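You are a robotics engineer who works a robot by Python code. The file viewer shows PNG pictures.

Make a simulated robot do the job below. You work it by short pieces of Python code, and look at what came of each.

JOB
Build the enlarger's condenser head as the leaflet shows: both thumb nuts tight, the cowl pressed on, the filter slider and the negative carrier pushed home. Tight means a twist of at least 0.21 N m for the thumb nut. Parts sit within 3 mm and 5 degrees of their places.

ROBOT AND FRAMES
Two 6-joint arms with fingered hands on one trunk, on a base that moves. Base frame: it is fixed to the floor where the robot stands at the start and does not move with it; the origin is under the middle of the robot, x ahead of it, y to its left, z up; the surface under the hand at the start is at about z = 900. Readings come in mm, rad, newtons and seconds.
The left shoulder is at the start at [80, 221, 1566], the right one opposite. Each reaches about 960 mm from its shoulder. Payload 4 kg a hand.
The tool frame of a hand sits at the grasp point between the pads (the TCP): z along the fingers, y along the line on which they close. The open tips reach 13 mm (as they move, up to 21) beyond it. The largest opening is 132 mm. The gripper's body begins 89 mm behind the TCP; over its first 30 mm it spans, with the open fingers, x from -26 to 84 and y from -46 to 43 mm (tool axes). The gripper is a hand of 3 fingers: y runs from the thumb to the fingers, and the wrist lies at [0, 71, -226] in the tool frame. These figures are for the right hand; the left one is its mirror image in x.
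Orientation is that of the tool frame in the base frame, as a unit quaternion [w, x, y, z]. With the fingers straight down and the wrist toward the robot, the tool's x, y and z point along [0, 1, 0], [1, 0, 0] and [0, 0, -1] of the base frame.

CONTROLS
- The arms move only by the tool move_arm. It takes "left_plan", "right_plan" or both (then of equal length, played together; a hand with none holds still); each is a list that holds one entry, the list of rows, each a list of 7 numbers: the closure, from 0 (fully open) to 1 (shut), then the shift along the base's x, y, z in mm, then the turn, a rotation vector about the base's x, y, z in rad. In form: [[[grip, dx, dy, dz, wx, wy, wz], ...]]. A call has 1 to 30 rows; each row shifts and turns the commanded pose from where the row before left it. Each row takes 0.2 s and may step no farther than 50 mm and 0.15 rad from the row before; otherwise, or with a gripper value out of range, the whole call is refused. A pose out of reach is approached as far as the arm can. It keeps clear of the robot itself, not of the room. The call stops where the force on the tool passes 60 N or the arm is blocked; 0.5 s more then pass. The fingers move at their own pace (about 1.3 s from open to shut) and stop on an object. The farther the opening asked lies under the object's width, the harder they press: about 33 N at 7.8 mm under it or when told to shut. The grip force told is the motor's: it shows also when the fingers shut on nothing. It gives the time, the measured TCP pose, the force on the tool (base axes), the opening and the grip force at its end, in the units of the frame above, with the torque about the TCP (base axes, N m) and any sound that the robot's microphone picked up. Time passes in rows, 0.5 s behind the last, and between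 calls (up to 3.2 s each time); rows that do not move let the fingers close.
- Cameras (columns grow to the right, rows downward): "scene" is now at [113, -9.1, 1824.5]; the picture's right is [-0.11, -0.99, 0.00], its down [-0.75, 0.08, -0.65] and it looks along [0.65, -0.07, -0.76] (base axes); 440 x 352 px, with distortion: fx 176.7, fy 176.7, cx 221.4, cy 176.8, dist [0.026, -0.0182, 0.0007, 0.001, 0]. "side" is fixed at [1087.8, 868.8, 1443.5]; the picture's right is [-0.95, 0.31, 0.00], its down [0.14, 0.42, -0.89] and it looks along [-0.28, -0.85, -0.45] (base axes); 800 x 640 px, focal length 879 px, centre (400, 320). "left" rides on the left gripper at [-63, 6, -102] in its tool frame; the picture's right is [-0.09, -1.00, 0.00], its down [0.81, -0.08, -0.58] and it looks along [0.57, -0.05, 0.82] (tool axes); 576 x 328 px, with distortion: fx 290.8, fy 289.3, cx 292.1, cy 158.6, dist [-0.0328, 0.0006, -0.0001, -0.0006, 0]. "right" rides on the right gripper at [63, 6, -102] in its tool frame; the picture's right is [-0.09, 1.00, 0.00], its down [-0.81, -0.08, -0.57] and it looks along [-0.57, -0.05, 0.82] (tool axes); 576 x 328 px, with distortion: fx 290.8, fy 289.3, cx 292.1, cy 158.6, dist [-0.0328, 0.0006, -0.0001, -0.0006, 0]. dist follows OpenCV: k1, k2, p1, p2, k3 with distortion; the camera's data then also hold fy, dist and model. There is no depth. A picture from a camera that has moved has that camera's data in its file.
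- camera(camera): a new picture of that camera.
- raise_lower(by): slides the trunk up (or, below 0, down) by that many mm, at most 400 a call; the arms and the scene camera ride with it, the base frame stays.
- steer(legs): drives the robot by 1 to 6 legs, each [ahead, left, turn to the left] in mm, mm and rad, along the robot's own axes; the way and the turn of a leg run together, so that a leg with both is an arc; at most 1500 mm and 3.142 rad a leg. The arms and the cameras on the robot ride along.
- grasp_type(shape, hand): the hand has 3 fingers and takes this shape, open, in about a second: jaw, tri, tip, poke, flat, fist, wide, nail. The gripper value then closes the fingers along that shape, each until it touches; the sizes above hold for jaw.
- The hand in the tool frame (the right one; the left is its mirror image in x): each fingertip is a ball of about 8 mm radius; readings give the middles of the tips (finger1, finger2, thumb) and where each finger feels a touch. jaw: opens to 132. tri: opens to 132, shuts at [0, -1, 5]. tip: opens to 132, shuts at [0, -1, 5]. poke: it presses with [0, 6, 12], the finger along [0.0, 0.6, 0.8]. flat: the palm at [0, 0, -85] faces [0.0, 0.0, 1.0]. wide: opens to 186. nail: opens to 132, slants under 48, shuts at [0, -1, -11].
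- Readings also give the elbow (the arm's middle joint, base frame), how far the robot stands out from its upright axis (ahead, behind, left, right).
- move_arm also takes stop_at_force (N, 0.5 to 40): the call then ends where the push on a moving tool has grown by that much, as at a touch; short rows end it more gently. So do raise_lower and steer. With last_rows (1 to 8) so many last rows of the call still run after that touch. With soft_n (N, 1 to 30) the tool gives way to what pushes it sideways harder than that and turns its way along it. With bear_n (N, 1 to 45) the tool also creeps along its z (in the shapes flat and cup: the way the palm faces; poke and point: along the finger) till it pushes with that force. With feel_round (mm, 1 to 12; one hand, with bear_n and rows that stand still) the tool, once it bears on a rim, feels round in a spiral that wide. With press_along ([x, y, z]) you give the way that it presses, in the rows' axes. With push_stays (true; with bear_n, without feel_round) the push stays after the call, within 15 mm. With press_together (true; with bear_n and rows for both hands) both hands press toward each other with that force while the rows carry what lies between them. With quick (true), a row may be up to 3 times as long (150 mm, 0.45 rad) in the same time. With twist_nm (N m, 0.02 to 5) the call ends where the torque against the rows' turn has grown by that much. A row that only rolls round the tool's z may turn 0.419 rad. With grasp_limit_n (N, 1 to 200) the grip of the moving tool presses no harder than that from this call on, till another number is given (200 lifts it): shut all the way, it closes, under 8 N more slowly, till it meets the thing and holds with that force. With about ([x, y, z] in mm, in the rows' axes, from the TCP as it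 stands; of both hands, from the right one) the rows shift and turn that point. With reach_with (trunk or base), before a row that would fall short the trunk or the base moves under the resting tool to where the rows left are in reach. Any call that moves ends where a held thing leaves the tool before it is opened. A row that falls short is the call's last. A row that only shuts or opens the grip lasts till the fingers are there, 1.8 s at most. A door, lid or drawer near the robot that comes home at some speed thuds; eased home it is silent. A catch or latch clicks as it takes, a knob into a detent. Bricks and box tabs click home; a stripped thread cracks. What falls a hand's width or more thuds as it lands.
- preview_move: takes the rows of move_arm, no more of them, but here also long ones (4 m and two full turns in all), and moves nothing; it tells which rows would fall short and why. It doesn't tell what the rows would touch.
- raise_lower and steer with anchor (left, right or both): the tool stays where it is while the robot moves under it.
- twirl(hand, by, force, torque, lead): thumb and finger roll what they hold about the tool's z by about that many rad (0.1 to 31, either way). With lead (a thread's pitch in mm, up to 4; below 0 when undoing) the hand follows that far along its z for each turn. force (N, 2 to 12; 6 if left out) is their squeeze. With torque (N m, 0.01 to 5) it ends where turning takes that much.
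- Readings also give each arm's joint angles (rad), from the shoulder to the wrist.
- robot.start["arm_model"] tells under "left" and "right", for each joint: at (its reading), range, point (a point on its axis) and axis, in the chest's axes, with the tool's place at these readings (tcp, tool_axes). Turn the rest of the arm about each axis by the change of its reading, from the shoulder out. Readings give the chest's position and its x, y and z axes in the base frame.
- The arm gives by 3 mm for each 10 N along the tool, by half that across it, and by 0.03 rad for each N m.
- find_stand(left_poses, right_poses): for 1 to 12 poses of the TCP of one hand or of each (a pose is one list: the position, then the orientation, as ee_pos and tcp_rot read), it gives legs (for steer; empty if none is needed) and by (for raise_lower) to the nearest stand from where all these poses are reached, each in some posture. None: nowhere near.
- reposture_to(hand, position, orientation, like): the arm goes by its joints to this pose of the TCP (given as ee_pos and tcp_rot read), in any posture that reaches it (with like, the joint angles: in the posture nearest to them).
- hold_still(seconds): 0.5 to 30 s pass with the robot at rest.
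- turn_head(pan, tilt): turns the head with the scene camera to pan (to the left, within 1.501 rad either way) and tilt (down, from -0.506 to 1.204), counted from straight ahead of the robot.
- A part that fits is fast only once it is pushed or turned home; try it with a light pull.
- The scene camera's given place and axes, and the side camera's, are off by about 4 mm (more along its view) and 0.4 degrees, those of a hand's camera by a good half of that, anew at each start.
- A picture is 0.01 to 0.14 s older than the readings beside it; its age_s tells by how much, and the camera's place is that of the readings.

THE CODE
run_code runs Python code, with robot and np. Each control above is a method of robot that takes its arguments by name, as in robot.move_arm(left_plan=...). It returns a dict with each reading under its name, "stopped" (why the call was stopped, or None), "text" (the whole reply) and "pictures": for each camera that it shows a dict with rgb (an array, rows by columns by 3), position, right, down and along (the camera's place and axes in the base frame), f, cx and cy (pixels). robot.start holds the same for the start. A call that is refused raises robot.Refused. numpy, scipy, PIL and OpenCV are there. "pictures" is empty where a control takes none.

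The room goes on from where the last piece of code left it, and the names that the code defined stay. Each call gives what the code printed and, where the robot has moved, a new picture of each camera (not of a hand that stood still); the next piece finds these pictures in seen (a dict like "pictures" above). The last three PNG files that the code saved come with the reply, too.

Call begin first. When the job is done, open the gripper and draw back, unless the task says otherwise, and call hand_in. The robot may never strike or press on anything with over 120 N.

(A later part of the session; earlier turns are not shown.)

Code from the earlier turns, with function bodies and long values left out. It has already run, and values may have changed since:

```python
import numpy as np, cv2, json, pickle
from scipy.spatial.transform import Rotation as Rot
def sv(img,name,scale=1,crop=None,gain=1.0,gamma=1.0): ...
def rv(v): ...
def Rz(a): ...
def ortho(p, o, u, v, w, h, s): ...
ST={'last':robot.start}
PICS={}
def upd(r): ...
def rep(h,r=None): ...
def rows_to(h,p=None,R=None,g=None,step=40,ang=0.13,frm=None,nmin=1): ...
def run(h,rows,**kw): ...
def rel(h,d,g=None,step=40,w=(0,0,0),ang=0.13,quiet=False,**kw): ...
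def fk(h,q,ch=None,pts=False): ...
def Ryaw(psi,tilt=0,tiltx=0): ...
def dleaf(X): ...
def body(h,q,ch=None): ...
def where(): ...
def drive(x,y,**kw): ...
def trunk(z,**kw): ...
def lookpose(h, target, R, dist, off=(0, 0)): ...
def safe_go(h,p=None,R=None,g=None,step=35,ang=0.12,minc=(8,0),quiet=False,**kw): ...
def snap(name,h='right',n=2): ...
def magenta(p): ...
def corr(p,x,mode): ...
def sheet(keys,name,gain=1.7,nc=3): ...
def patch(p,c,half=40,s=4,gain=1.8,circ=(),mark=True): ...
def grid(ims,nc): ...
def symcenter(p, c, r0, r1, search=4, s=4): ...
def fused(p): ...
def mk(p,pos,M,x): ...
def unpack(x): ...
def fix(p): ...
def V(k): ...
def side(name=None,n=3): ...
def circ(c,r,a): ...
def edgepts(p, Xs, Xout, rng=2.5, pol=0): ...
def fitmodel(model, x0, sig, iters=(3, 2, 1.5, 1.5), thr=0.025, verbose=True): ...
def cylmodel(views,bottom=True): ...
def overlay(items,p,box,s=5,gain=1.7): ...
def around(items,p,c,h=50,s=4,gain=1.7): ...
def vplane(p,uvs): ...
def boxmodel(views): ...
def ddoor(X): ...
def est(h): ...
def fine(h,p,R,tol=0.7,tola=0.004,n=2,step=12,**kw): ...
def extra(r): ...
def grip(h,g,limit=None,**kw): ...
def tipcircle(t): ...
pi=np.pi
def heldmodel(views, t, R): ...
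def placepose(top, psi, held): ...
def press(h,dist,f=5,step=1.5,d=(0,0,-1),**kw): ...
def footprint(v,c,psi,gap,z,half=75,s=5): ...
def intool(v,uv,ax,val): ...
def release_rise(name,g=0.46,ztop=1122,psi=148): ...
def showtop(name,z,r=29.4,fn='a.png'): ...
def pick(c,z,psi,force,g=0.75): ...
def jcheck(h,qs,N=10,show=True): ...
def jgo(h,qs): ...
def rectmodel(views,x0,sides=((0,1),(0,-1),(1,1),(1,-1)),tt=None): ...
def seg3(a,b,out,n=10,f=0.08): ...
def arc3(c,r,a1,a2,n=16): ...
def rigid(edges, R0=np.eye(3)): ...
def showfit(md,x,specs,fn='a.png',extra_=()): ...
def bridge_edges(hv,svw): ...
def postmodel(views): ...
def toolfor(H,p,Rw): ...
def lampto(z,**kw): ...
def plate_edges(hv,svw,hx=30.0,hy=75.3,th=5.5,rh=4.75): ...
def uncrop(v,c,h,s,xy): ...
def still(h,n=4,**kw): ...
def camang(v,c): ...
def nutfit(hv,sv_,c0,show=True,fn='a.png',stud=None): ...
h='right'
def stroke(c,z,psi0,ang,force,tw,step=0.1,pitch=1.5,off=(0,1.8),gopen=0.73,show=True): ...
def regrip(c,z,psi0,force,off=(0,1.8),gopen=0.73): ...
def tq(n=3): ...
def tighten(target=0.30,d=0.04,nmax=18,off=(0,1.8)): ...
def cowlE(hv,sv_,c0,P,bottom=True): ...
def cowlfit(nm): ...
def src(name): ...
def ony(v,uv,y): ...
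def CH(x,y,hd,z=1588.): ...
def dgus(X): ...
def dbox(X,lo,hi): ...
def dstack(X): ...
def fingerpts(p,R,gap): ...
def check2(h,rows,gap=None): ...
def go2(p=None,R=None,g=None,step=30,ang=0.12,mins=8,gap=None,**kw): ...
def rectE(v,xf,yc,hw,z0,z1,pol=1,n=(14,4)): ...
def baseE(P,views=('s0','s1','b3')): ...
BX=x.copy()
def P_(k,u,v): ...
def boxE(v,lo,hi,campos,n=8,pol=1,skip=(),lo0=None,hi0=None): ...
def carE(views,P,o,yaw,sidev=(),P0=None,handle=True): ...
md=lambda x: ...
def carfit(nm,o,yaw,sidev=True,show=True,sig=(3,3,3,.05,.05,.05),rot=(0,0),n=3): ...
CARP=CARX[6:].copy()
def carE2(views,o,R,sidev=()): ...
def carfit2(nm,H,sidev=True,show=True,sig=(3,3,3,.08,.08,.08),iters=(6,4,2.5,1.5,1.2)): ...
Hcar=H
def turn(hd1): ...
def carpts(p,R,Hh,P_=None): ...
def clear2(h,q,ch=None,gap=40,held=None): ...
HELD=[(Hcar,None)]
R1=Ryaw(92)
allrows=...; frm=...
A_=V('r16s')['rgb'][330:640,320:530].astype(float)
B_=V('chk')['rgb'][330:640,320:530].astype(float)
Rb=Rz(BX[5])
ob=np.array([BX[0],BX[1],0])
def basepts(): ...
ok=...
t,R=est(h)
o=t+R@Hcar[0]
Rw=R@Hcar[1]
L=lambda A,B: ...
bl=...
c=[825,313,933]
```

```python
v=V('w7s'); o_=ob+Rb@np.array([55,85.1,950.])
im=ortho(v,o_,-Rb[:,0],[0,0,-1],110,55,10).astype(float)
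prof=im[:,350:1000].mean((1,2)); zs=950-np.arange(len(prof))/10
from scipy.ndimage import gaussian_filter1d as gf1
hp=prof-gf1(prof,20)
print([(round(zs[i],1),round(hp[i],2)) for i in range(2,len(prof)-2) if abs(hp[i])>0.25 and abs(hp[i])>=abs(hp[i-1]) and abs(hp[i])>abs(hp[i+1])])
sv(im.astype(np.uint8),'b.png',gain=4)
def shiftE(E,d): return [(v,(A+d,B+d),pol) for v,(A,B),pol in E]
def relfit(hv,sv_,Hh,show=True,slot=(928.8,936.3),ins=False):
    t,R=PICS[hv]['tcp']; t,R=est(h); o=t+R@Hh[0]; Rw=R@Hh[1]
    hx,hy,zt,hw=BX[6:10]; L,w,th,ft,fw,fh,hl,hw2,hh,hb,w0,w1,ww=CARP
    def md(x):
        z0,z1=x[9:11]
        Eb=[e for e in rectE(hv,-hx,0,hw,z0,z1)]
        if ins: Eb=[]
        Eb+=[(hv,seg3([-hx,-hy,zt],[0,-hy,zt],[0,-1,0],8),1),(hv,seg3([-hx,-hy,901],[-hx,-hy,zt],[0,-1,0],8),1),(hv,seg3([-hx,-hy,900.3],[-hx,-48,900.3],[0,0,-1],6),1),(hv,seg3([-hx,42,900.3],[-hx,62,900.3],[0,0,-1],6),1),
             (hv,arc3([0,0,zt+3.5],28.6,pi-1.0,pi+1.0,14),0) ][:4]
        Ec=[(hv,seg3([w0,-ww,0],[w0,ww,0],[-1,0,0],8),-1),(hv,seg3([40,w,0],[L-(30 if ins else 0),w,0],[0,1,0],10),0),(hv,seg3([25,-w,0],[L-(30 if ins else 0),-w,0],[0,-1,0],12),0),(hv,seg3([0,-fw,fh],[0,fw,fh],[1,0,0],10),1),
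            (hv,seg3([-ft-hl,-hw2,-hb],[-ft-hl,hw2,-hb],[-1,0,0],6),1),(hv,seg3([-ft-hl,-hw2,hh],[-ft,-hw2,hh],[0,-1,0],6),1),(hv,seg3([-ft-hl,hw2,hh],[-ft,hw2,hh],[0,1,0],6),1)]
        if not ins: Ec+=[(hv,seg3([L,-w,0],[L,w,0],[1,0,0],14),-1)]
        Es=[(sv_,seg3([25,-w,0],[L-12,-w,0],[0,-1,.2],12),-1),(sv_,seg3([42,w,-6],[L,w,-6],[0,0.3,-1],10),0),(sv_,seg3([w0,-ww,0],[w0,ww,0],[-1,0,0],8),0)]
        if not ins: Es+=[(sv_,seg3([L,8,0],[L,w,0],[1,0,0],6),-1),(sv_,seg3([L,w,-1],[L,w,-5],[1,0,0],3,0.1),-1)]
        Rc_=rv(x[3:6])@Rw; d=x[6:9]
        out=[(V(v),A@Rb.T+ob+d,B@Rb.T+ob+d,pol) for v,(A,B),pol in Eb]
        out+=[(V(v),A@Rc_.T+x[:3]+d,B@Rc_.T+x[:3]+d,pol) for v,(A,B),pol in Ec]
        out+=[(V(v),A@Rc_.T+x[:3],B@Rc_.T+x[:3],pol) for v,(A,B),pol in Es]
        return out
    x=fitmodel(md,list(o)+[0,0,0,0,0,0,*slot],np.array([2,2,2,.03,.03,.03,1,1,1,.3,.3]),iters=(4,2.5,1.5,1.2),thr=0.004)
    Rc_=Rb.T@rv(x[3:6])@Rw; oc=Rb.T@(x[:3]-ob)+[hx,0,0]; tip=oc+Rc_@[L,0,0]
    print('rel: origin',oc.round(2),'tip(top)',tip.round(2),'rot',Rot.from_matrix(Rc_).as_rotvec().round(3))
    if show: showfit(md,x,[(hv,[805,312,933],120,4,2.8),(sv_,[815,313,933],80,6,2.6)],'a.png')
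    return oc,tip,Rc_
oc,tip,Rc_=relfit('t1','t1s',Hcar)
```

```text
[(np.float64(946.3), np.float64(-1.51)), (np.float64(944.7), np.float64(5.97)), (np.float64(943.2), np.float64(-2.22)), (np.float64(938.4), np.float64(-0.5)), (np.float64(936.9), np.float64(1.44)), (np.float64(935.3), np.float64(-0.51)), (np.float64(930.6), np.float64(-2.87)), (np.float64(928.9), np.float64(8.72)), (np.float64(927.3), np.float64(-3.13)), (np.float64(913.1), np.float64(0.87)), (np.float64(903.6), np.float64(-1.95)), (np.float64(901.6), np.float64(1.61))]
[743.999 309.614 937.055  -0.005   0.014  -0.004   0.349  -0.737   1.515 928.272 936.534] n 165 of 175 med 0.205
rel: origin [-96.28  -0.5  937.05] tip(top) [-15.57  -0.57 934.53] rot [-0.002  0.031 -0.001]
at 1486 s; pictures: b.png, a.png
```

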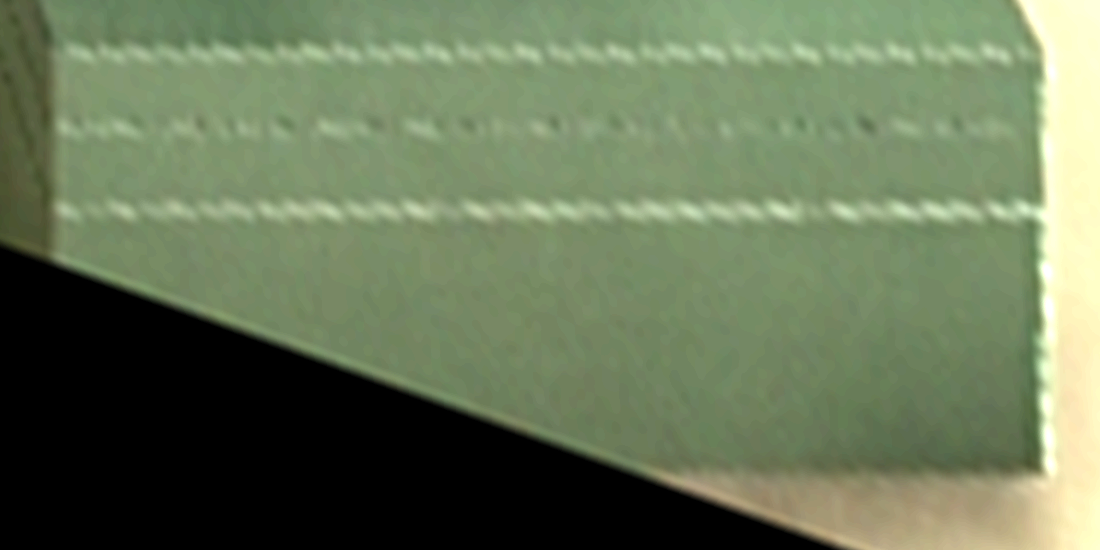

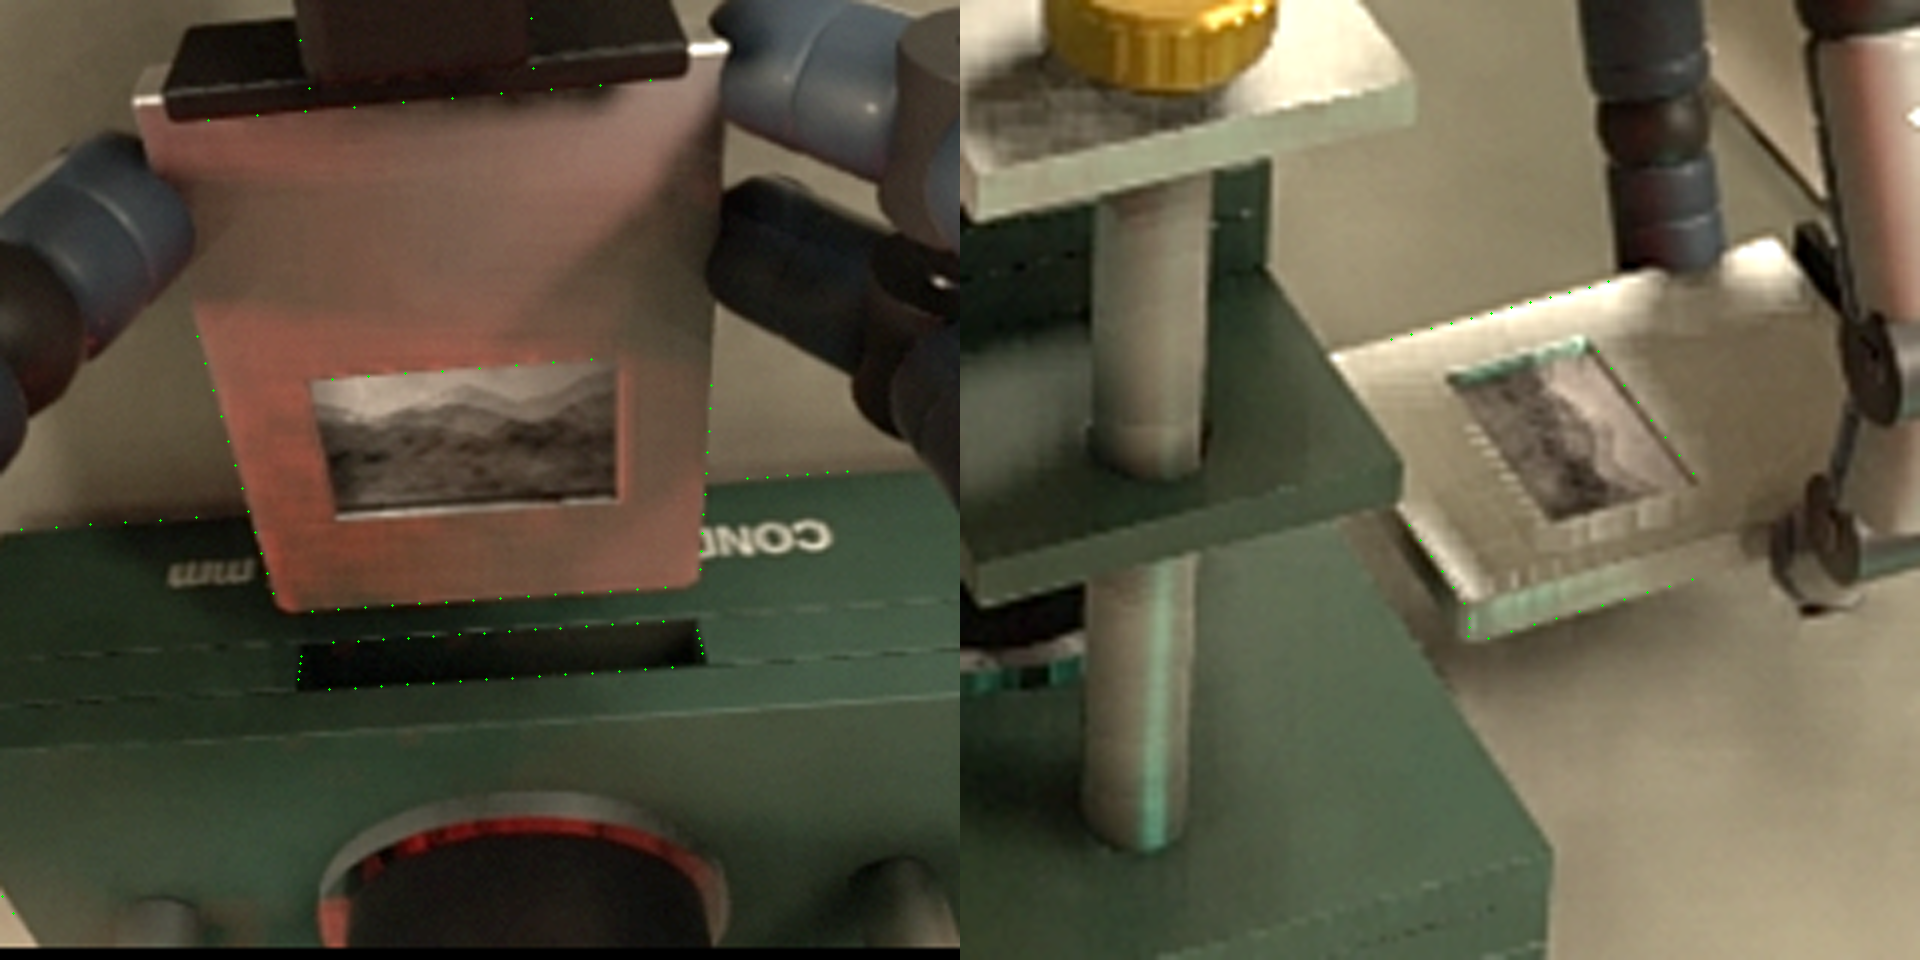

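```python
def adjust(tip,Rc_,tgt,n=6,g=1.0,k=1.0,hx=BX[6],**kw):
    t,R=est(h); tipw=ob+Rb@(tip-[hx,0,0]); d=Rb@(np.array(tgt)-tip); w=-k*Rb@Rot.from_matrix(Rc_).as_rotvec()
    r=run(h,[[g,*[float(q) for q in d/n],*[float(q) for q in w/n]]]*n,about=[float(q) for q in tipw-t],**kw); rep(h,r); return r
r=adjust(tip,Rc_,[-4.5,0,935.7],k=0.9,stop_at_force=3)
snap('t2',n=4); side('t2s',4)
t,R=est(h)
oc,tip,Rc_=relfit('t2','t2s',Hcar,slot=(928.5,936.6))
```

```text
right t 1488.2 pos [769.3 310.1 938.7] z [ 0.028 -0.001 -1.   ] y [-0.042  0.999 -0.003] F [0.1, 0.5, -1.1] T [0.01, 0.05, -0.01] gap 52.7 gf 16.0 stop None {'right_touch': [[11.8, 30.3, 4.5], [-12.3, 30.6, 5.5], [-0.2, -27.6, 4.5]]}
[754.898 310.406 936.193  -0.003   0.014  -0.005   1.802  -0.582   1.243 929.282 936.605] n 159 of 175 med 0.195
rel: origin [-85.36  -0.08 936.19] tip(top) [ -4.62   0.57 935.71] rot [-0.003  0.006  0.008]
at 1488 s; pictures: scene, right, side, a.png
```

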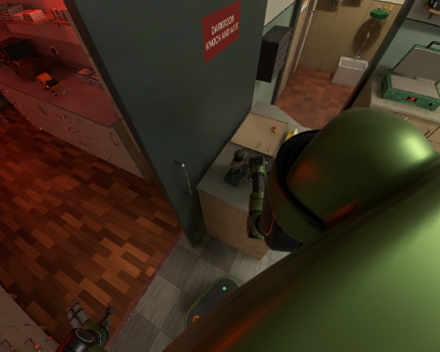

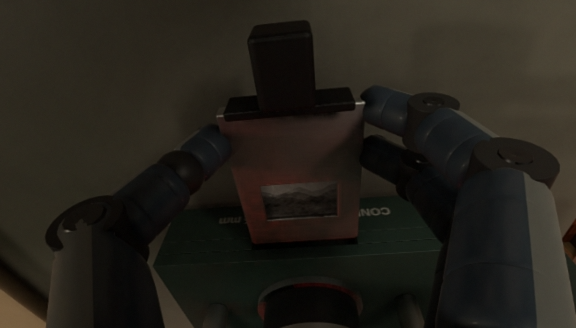

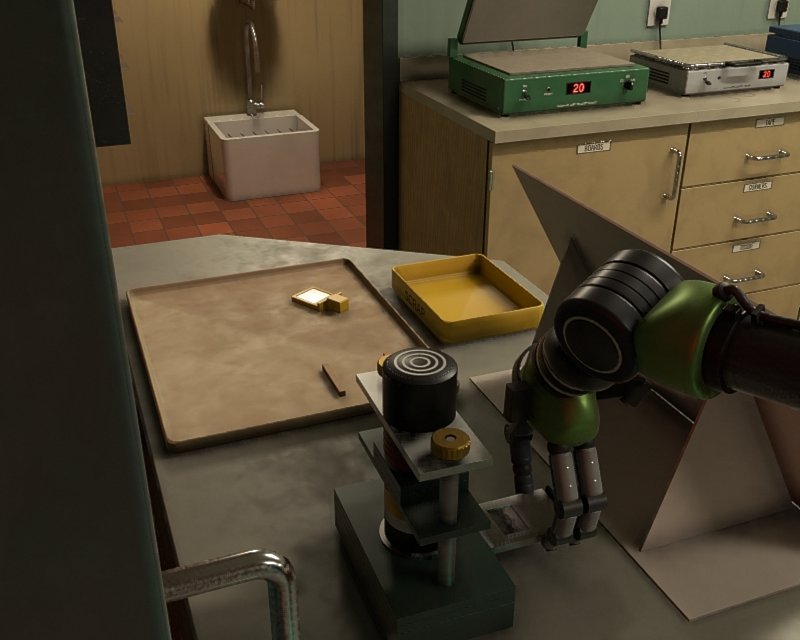

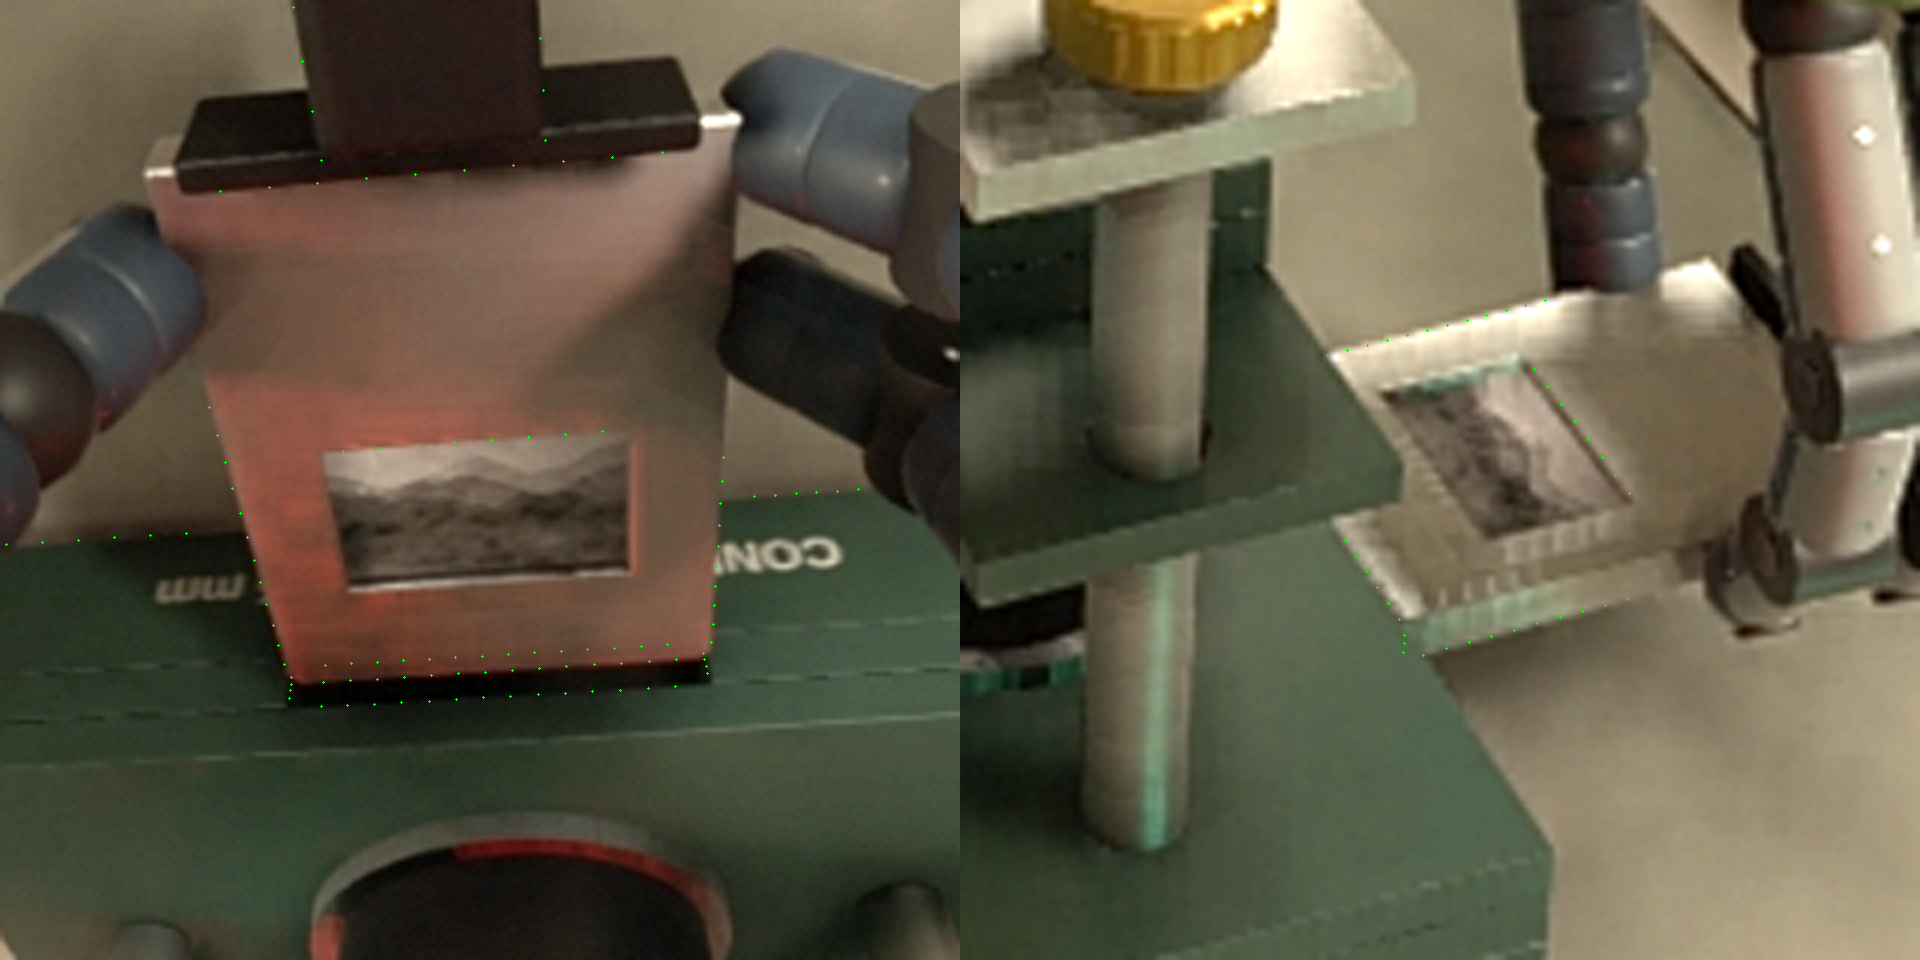

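```python
d=Rb@np.array([1.0,-0.1,0]); 
r=run(h,[[1.0,*[float(q) for q in d],0,0,-0.001]]*4+[[1.0,*[float(q) for q in Rb[:,0]],0,0,0]]*10,stop_at_force=3); rep(h,r); print(est(h)[0],still(h))
snap('t3',n=3); side('t3s',3)
sv(np.hstack([around([],V('t3'),[820,312,933],120,4,2.8),around([],V('t3s'),[815,313,933],80,6,2.6)]),'a.png')
```

```text
right t 1491.3 pos [783.4 310.3 937.7] z [ 0.026  0.    -1.   ] y [-0.032  0.999 -0.   ] F [-0.2, 0.9, -1.9] T [0.0, -0.01, 0.03] gap 52.7 gf 15.8 stop None {'right_touch': [[11.3, 30.0, 6.0], [-11.4, 29.9, 6.0], [0.2, -27.6, 4.0]]}
[783.509 309.266 938.061] (array([-0.49,  0.93, -0.65]), array([ 0.04, -0.01,  0.04]))
at 1492 s; pictures: scene, right, side, a.png
```

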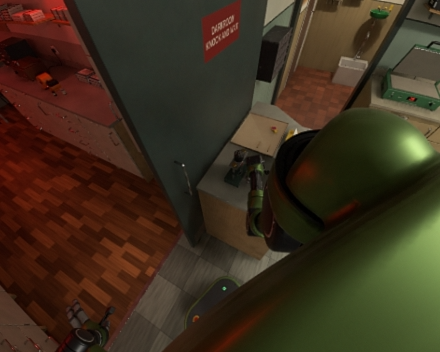

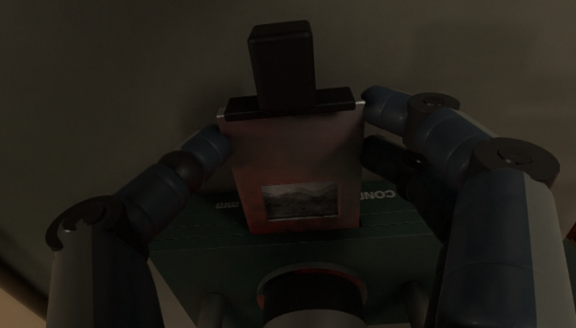

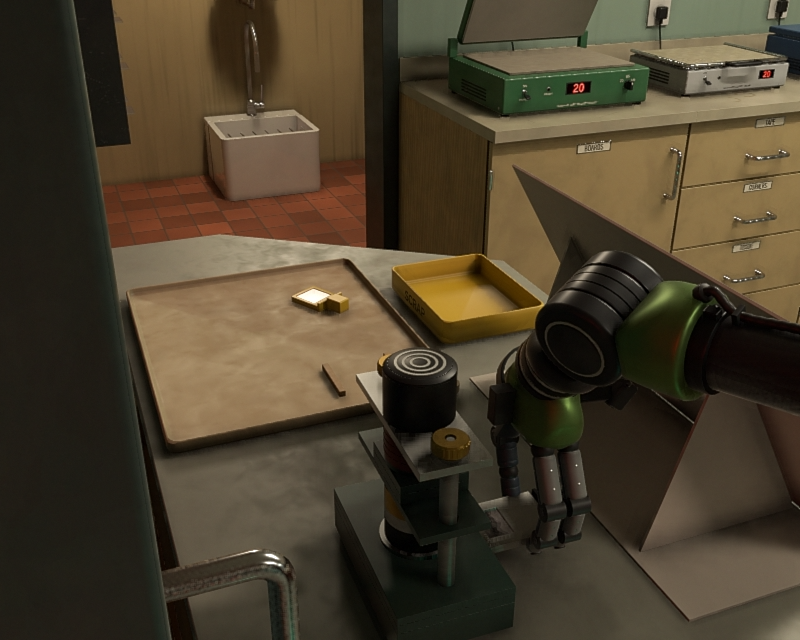

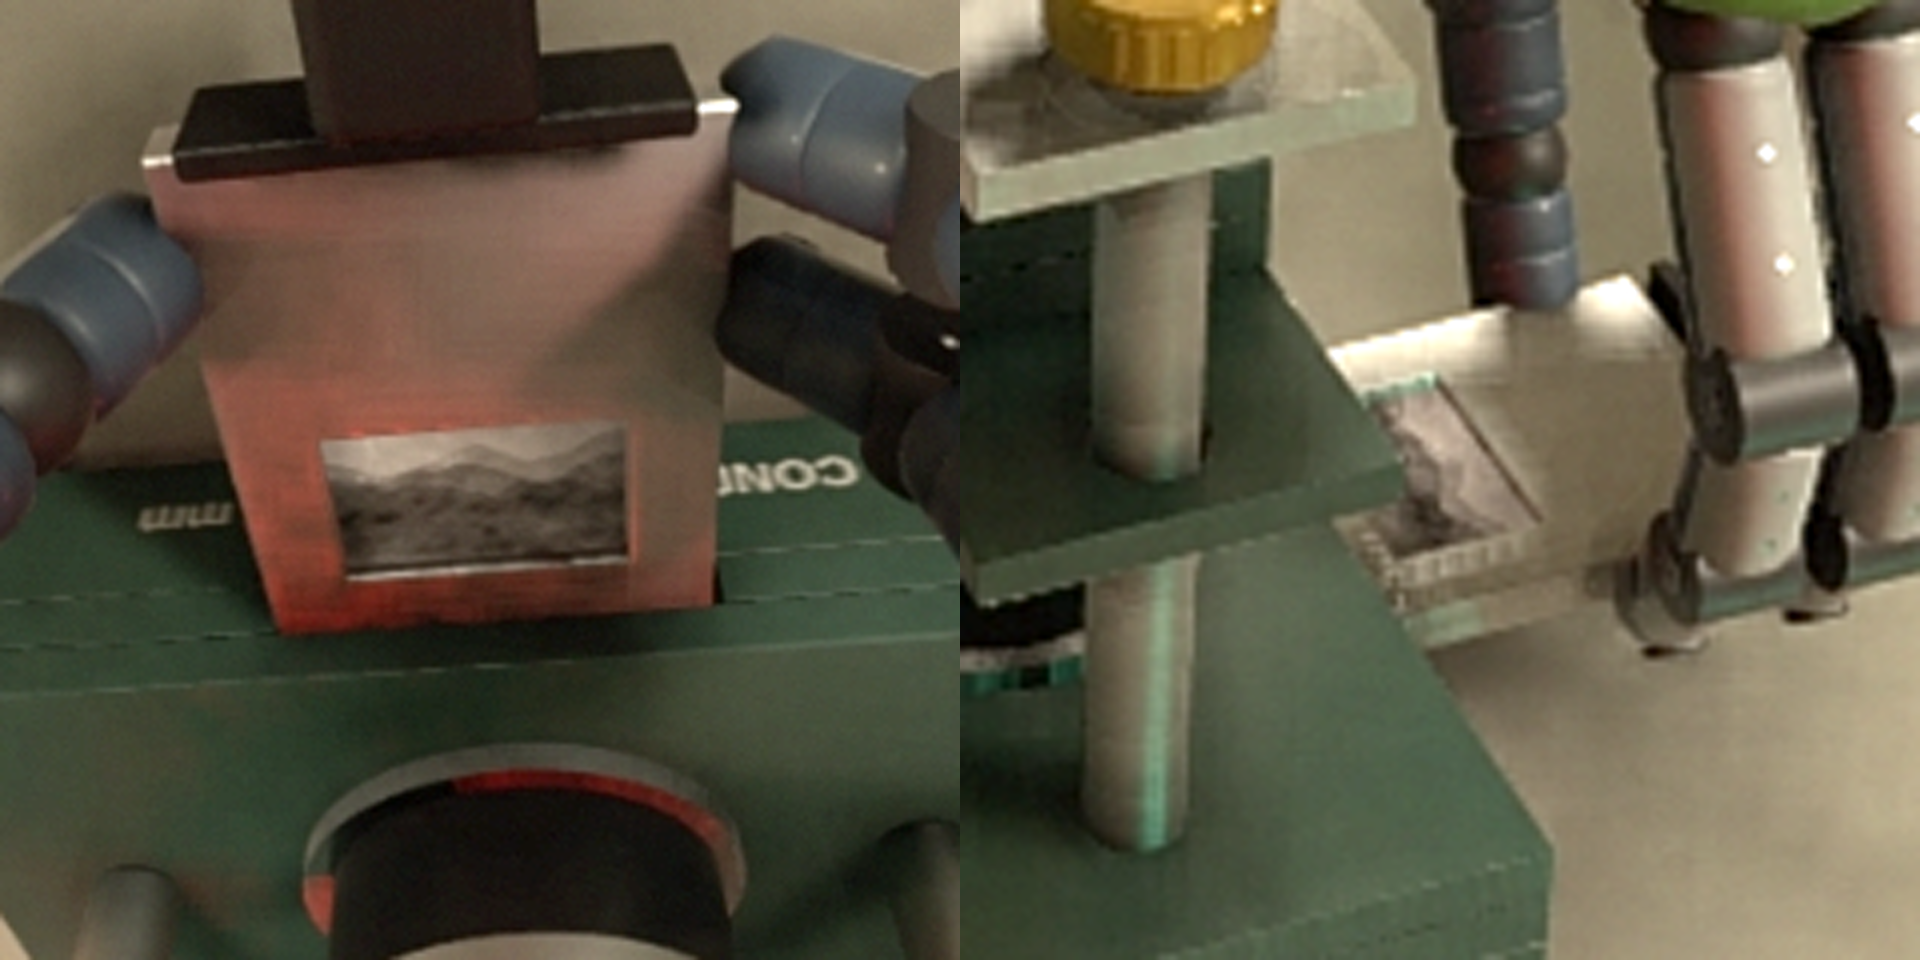

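```python
rows=[[1.0,*[float(q) for q in Rb@np.array([1.5,0.18,0])],0,0,0]]*4+[[1.0,*[float(q) for q in 1.5*Rb[:,0]],0,0,0]]*11
r=run(h,rows,stop_at_force=4); rep(h,r); print(est(h)[0],still(h))
snap('t4',n=3); side('t4s',3)
sv(np.hstack([around([],V('t4'),[820,312,933],120,4,2.8),around([],V('t4s'),[835,313,1010],120,4,2.6)]),'a.png')
```

```text
right t 1495.7 pos [806.1 311.1 937.1] z [ 0.026  0.    -1.   ] y [-0.032  0.999 -0.   ] F [0.5, 0.4, -0.7] T [0.01, -0.01, 0.0] gap 52.7 gf 15.8 stop None {'right_touch': [[10.6, 30.0, 5.4], [-11.4, 30.2, 5.3], [-0.1, -28.3, 3.9]]}
[805.776 311.285 937.843] (array([-0.12,  0.08, -0.97]), array([ 0.01, -0.01, -0.01]))
at 1497 s; pictures: scene, right, side, a.png
```

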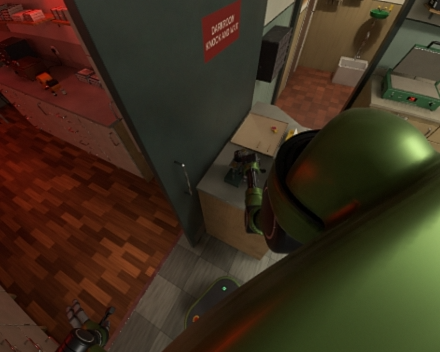

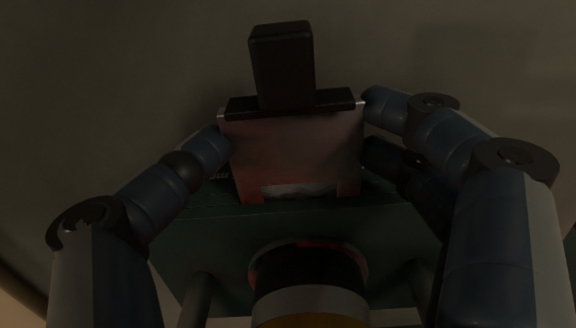

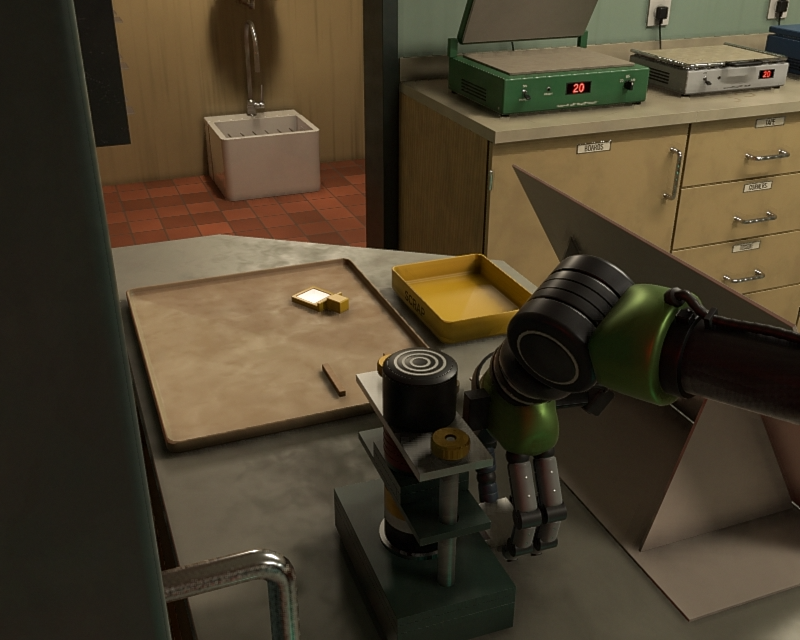

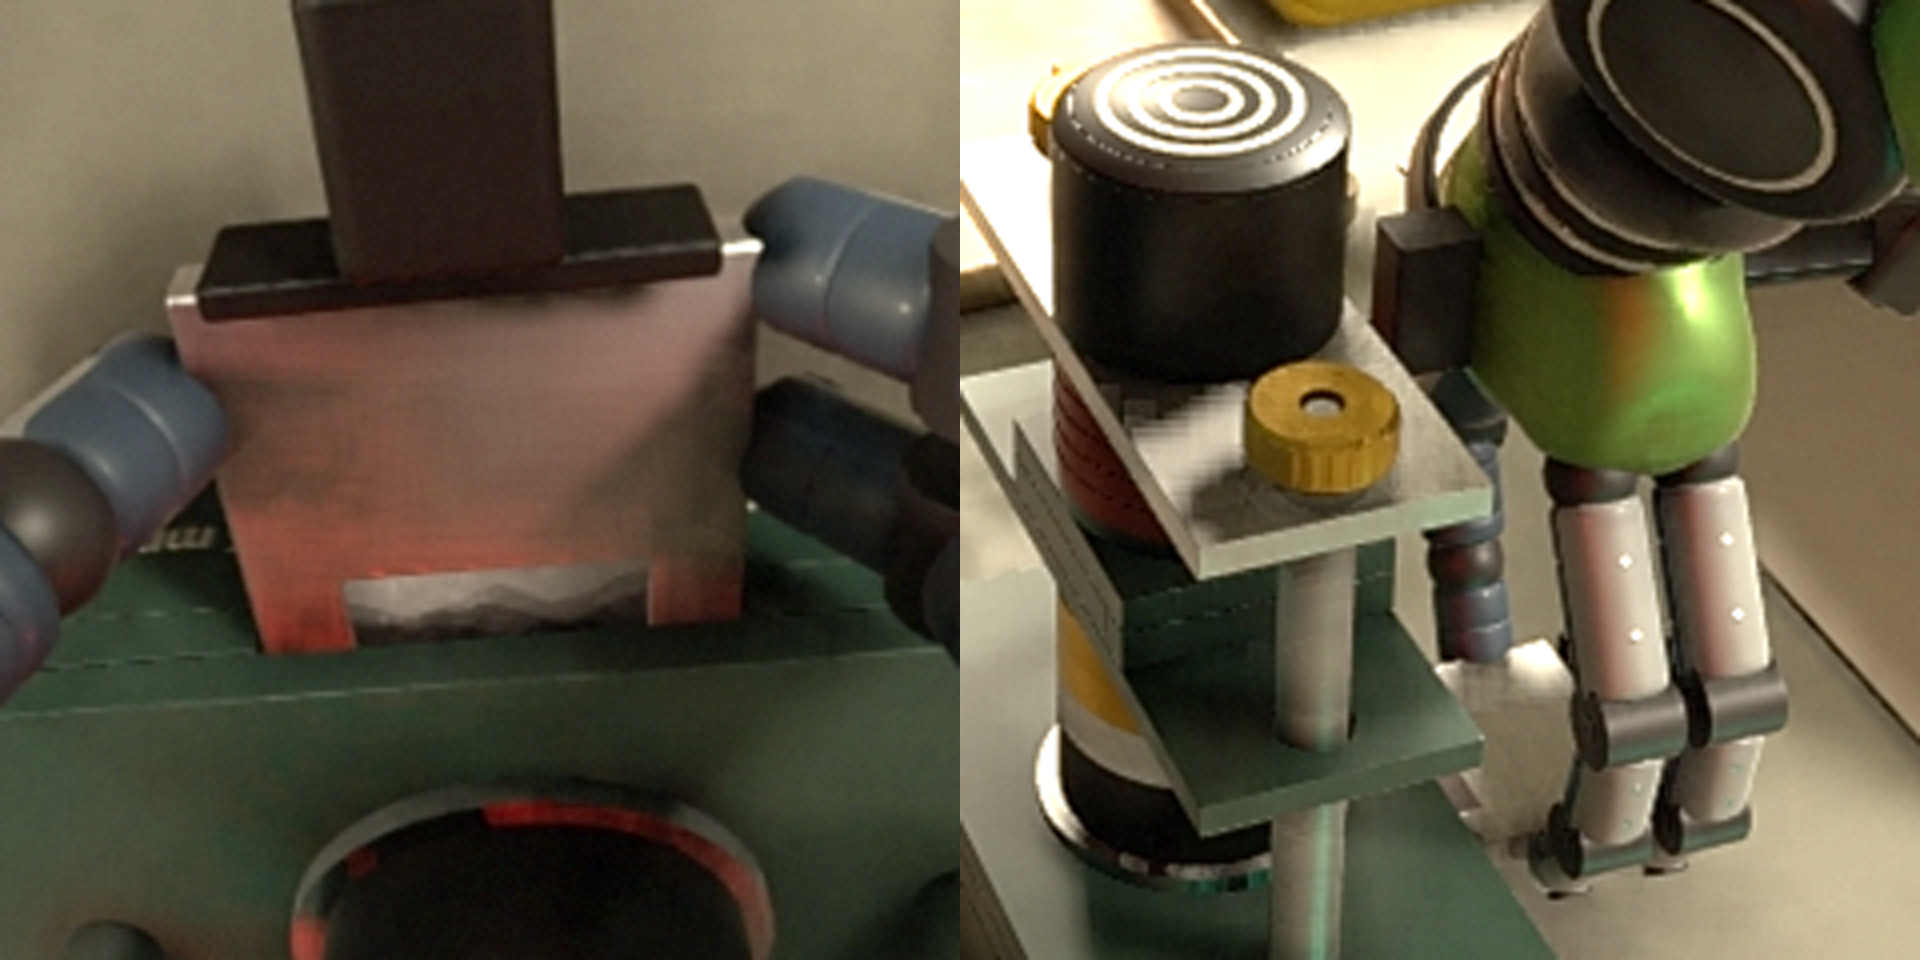

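```python
r=run(h,[[1.0,0,0,-0.6,0,0,0]]*3,stop_at_force=2); print(still(h))
r=run(h,[[float(g),0,0,0,0,0,0] for g in (0.6,0.57,0.54,0.5,0.46,0.44,0.44)]); rep(h,r); print(extra(r))
HELD[0]=None
snap('t5',n=3); side('t5s',3)
R2=rv(0.06*Rb[:,1])@Ryaw(92); print(R2[:,2])
pb=ob+Rb@np.array([-152,0,939.])
ok=go2(pb,R2,step=10,gap=74,stop_at_force=3)
snap('t6',n=3); side('t6s',3)
sv(np.hstack([around([],V('t6'),[780,312,933],120,4,2.8),around([],V('t6s'),[780,313,940],80,6,2.6)]),'a.png')
```

```text
(array([-0.47,  0.13,  0.37]), array([-0.01, -0.04,  0.  ]))
right t 1500.4 pos [806.3 310.8 937.8] z [ 0.026  0.    -1.   ] y [-0.032  0.999 -0.   ] F [-0.2, 0.0, 0.4] T [0.0, -0.01, 0.01] gap 72.0 gf 0.1 stop None {}
['right_ft_force: [-0.2, 0.0, 0.4]', 'right_mean force: [-0.21, -0.13, 0.02]', 'right_ft_torque: [0.0, -0.01, 0.01]', 'right_finger_gap: 72.0', 'right_grasp_force: 0.1', 'right_fingertips: [[12.0, 43.4, 5.6], [-11.8, 43.0, 4.9], [0.0, -44.3, 4.2]]']
[-0.06  -0.002 -0.998]
{'leaf': 23, 'gus': 22, 'stack': 18, 'door': 255, 'jm': np.float64(0.37), 'err': np.float64(0.0)}
right t 1503.6 pos [738.2 309.6 939.6] z [-0.054 -0.003 -0.999] y [-0.038  0.999 -0.001] F [0.3, 0.4, 0.4] T [-0.01, 0.02, -0.02] gap 72.0 gf 0.0 stop None {}
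at 1504 s; pictures: scene, right, side, a.png
```

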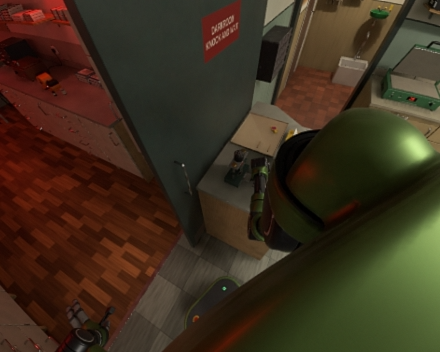

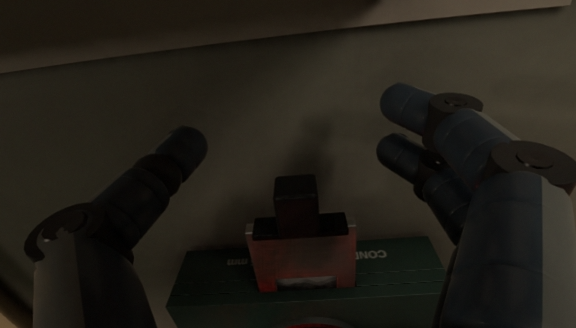

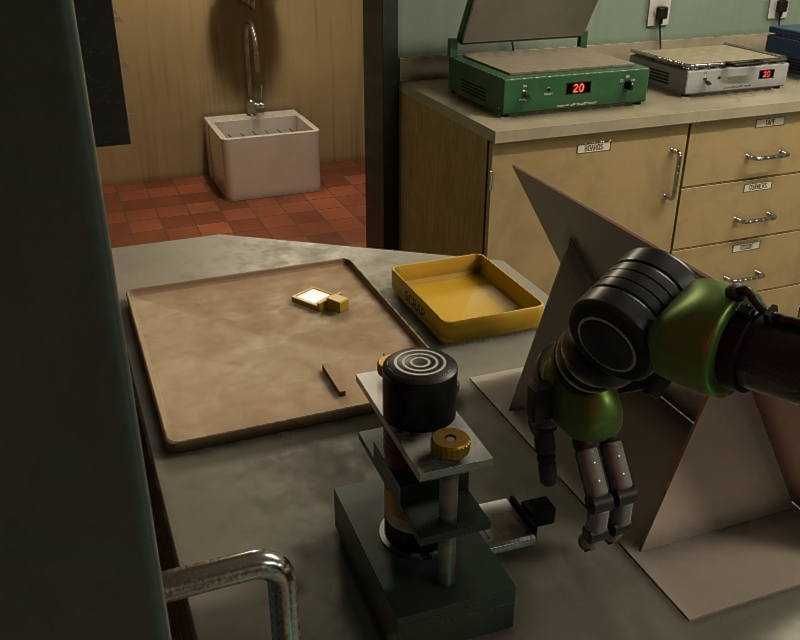

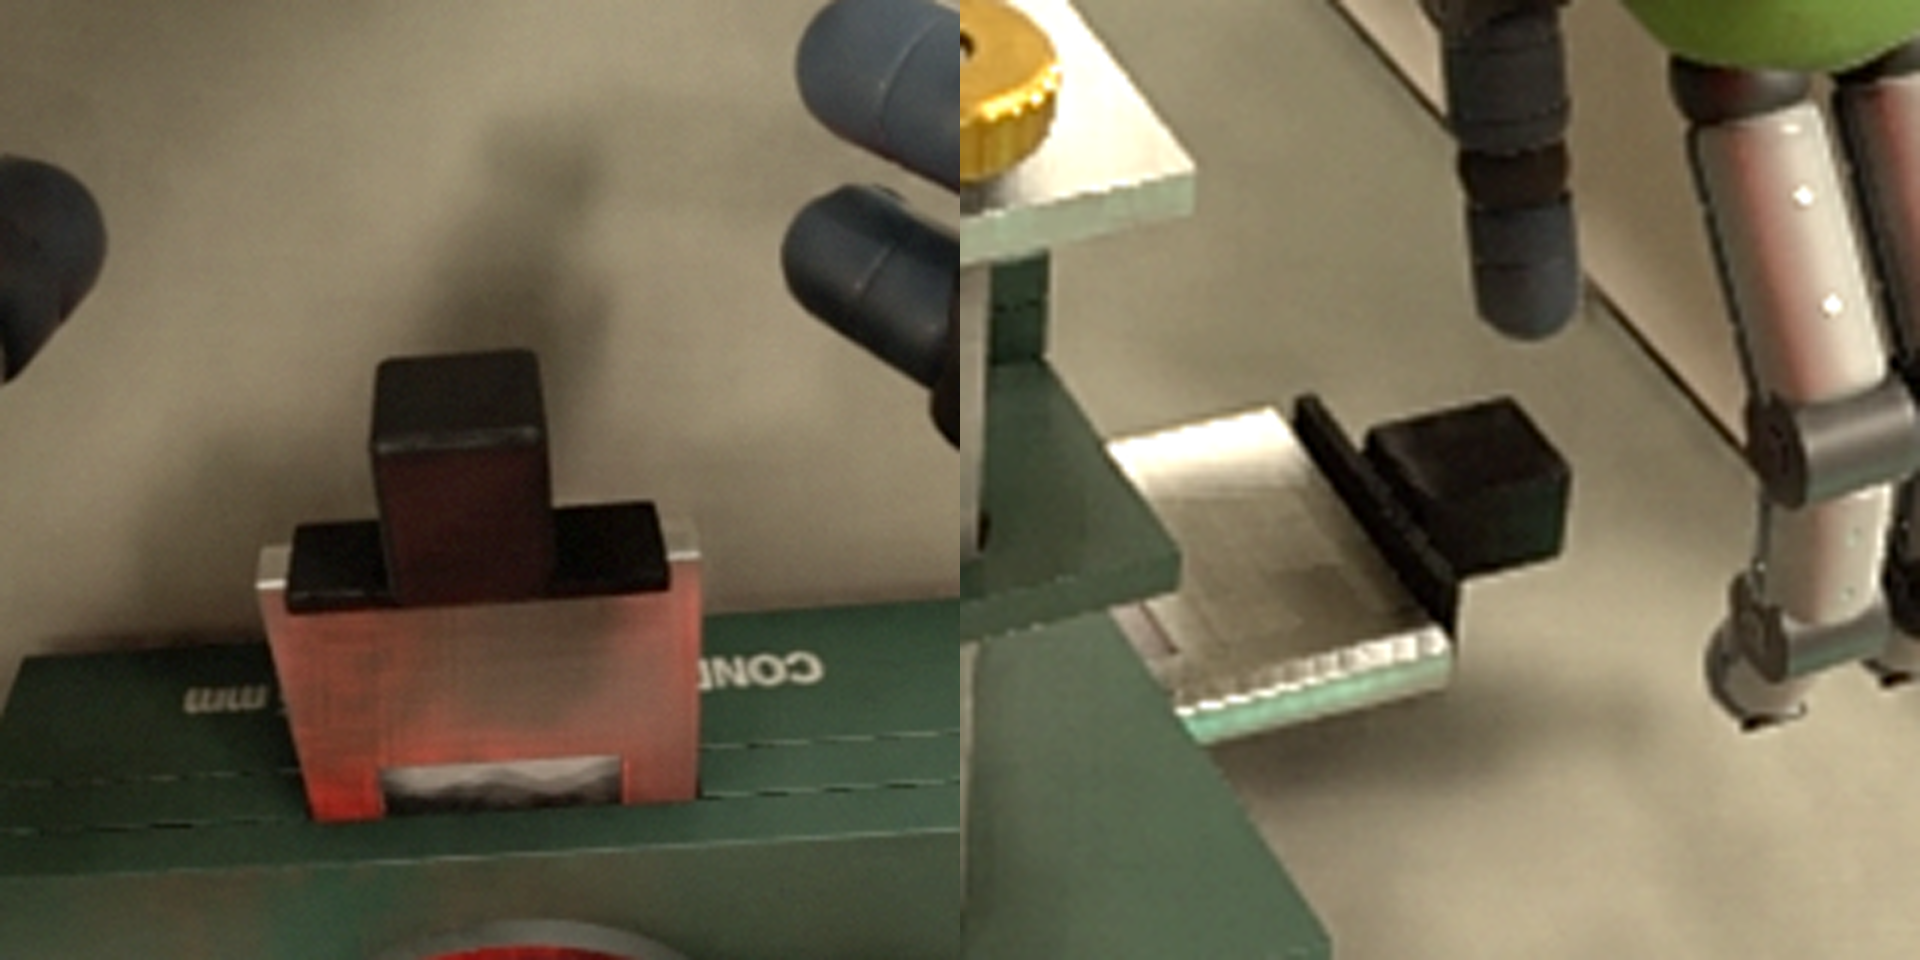

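```python
rel(h,Rb@np.array([-1.0,-7.5,-1.0]),step=3)
r=run(h,[[float(g),0,0,0,0,0,0] for g in np.linspace(0.5,1.0,10)]+[[1.0,0,0,0,0,0,0]]*2,grasp_limit_n=10); rep(h,r)
rows=[[1.0,*[float(q) for q in Rb@np.array([1.5,0,0.0])],0,0,0]]*2+[[1.0,*[float(q) for q in Rb@np.array([1.5,0,0.4])],0,0,0]]*10+[[1.0,*[float(q) for q in Rb@np.array([2.0,0,0.0])],0,0,0]]*10
print(check2(h,rows,gap=2))
r=run(h,rows,stop_at_force=4); rep(h,r); print(est(h)[0],still(h),extra(r))
snap('t7',n=3); side('t7s',3)
sv(np.hstack([around([],V('t7'),[810,312,933],120,4,2.8),around([],V('t7s'),[800,313,940],80,6,2.6)]),'a.png')
```

```text
right t 1504.6 pos [738.6 303.1 937.2] z [-0.054 -0.005 -0.999] y [-0.038  0.999 -0.003] F [-0.7, 0.2, 0.4] T [0.01, 0.03, 0.02] gap 72.0 gf 0.1 stop None {}
right t 1510.5 pos [738.7 303.1 937.3] z [-0.054 -0.005 -0.999] y [-0.038  0.999 -0.003] F [0.7, 0.3, 0.1] T [0.04, -0.03, 0.03] gap 0.1 gf 10.6 stop None {}
{'leaf': 22, 'gus': 28, 'stack': 30, 'door': 260, 'jm': np.float64(0.37), 'err': np.float64(0.0)}
right t 1515.6 pos [776.4 306.2 941.7] z [-0.056 -0.003 -0.998] y [-0.036  0.999 -0.001] F [-0.7, 0.3, 1.1] T [0.02, 0.02, 0.0] gap 0.1 gf 10.0 stop None {}
[776.53  306.12  941.583] (array([-0.19,  0.13,  0.04]), array([-0.01, -0.01, -0.02])) ['right_ft_force: [-0.7, 0.3, 1.1]', 'right_ft_torque: [0.02, 0.02, 0.0]', 'right_finger_gap: 0.1', 'right_grasp_force: 10.0', 'right_fingertips: [[11.9, 4.0, 3.8], [-12.1, 4.3, 3.5], [-0.6, -2.9, 2.2]]']
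at 1517 s; pictures: scene, right, side, a.png
```

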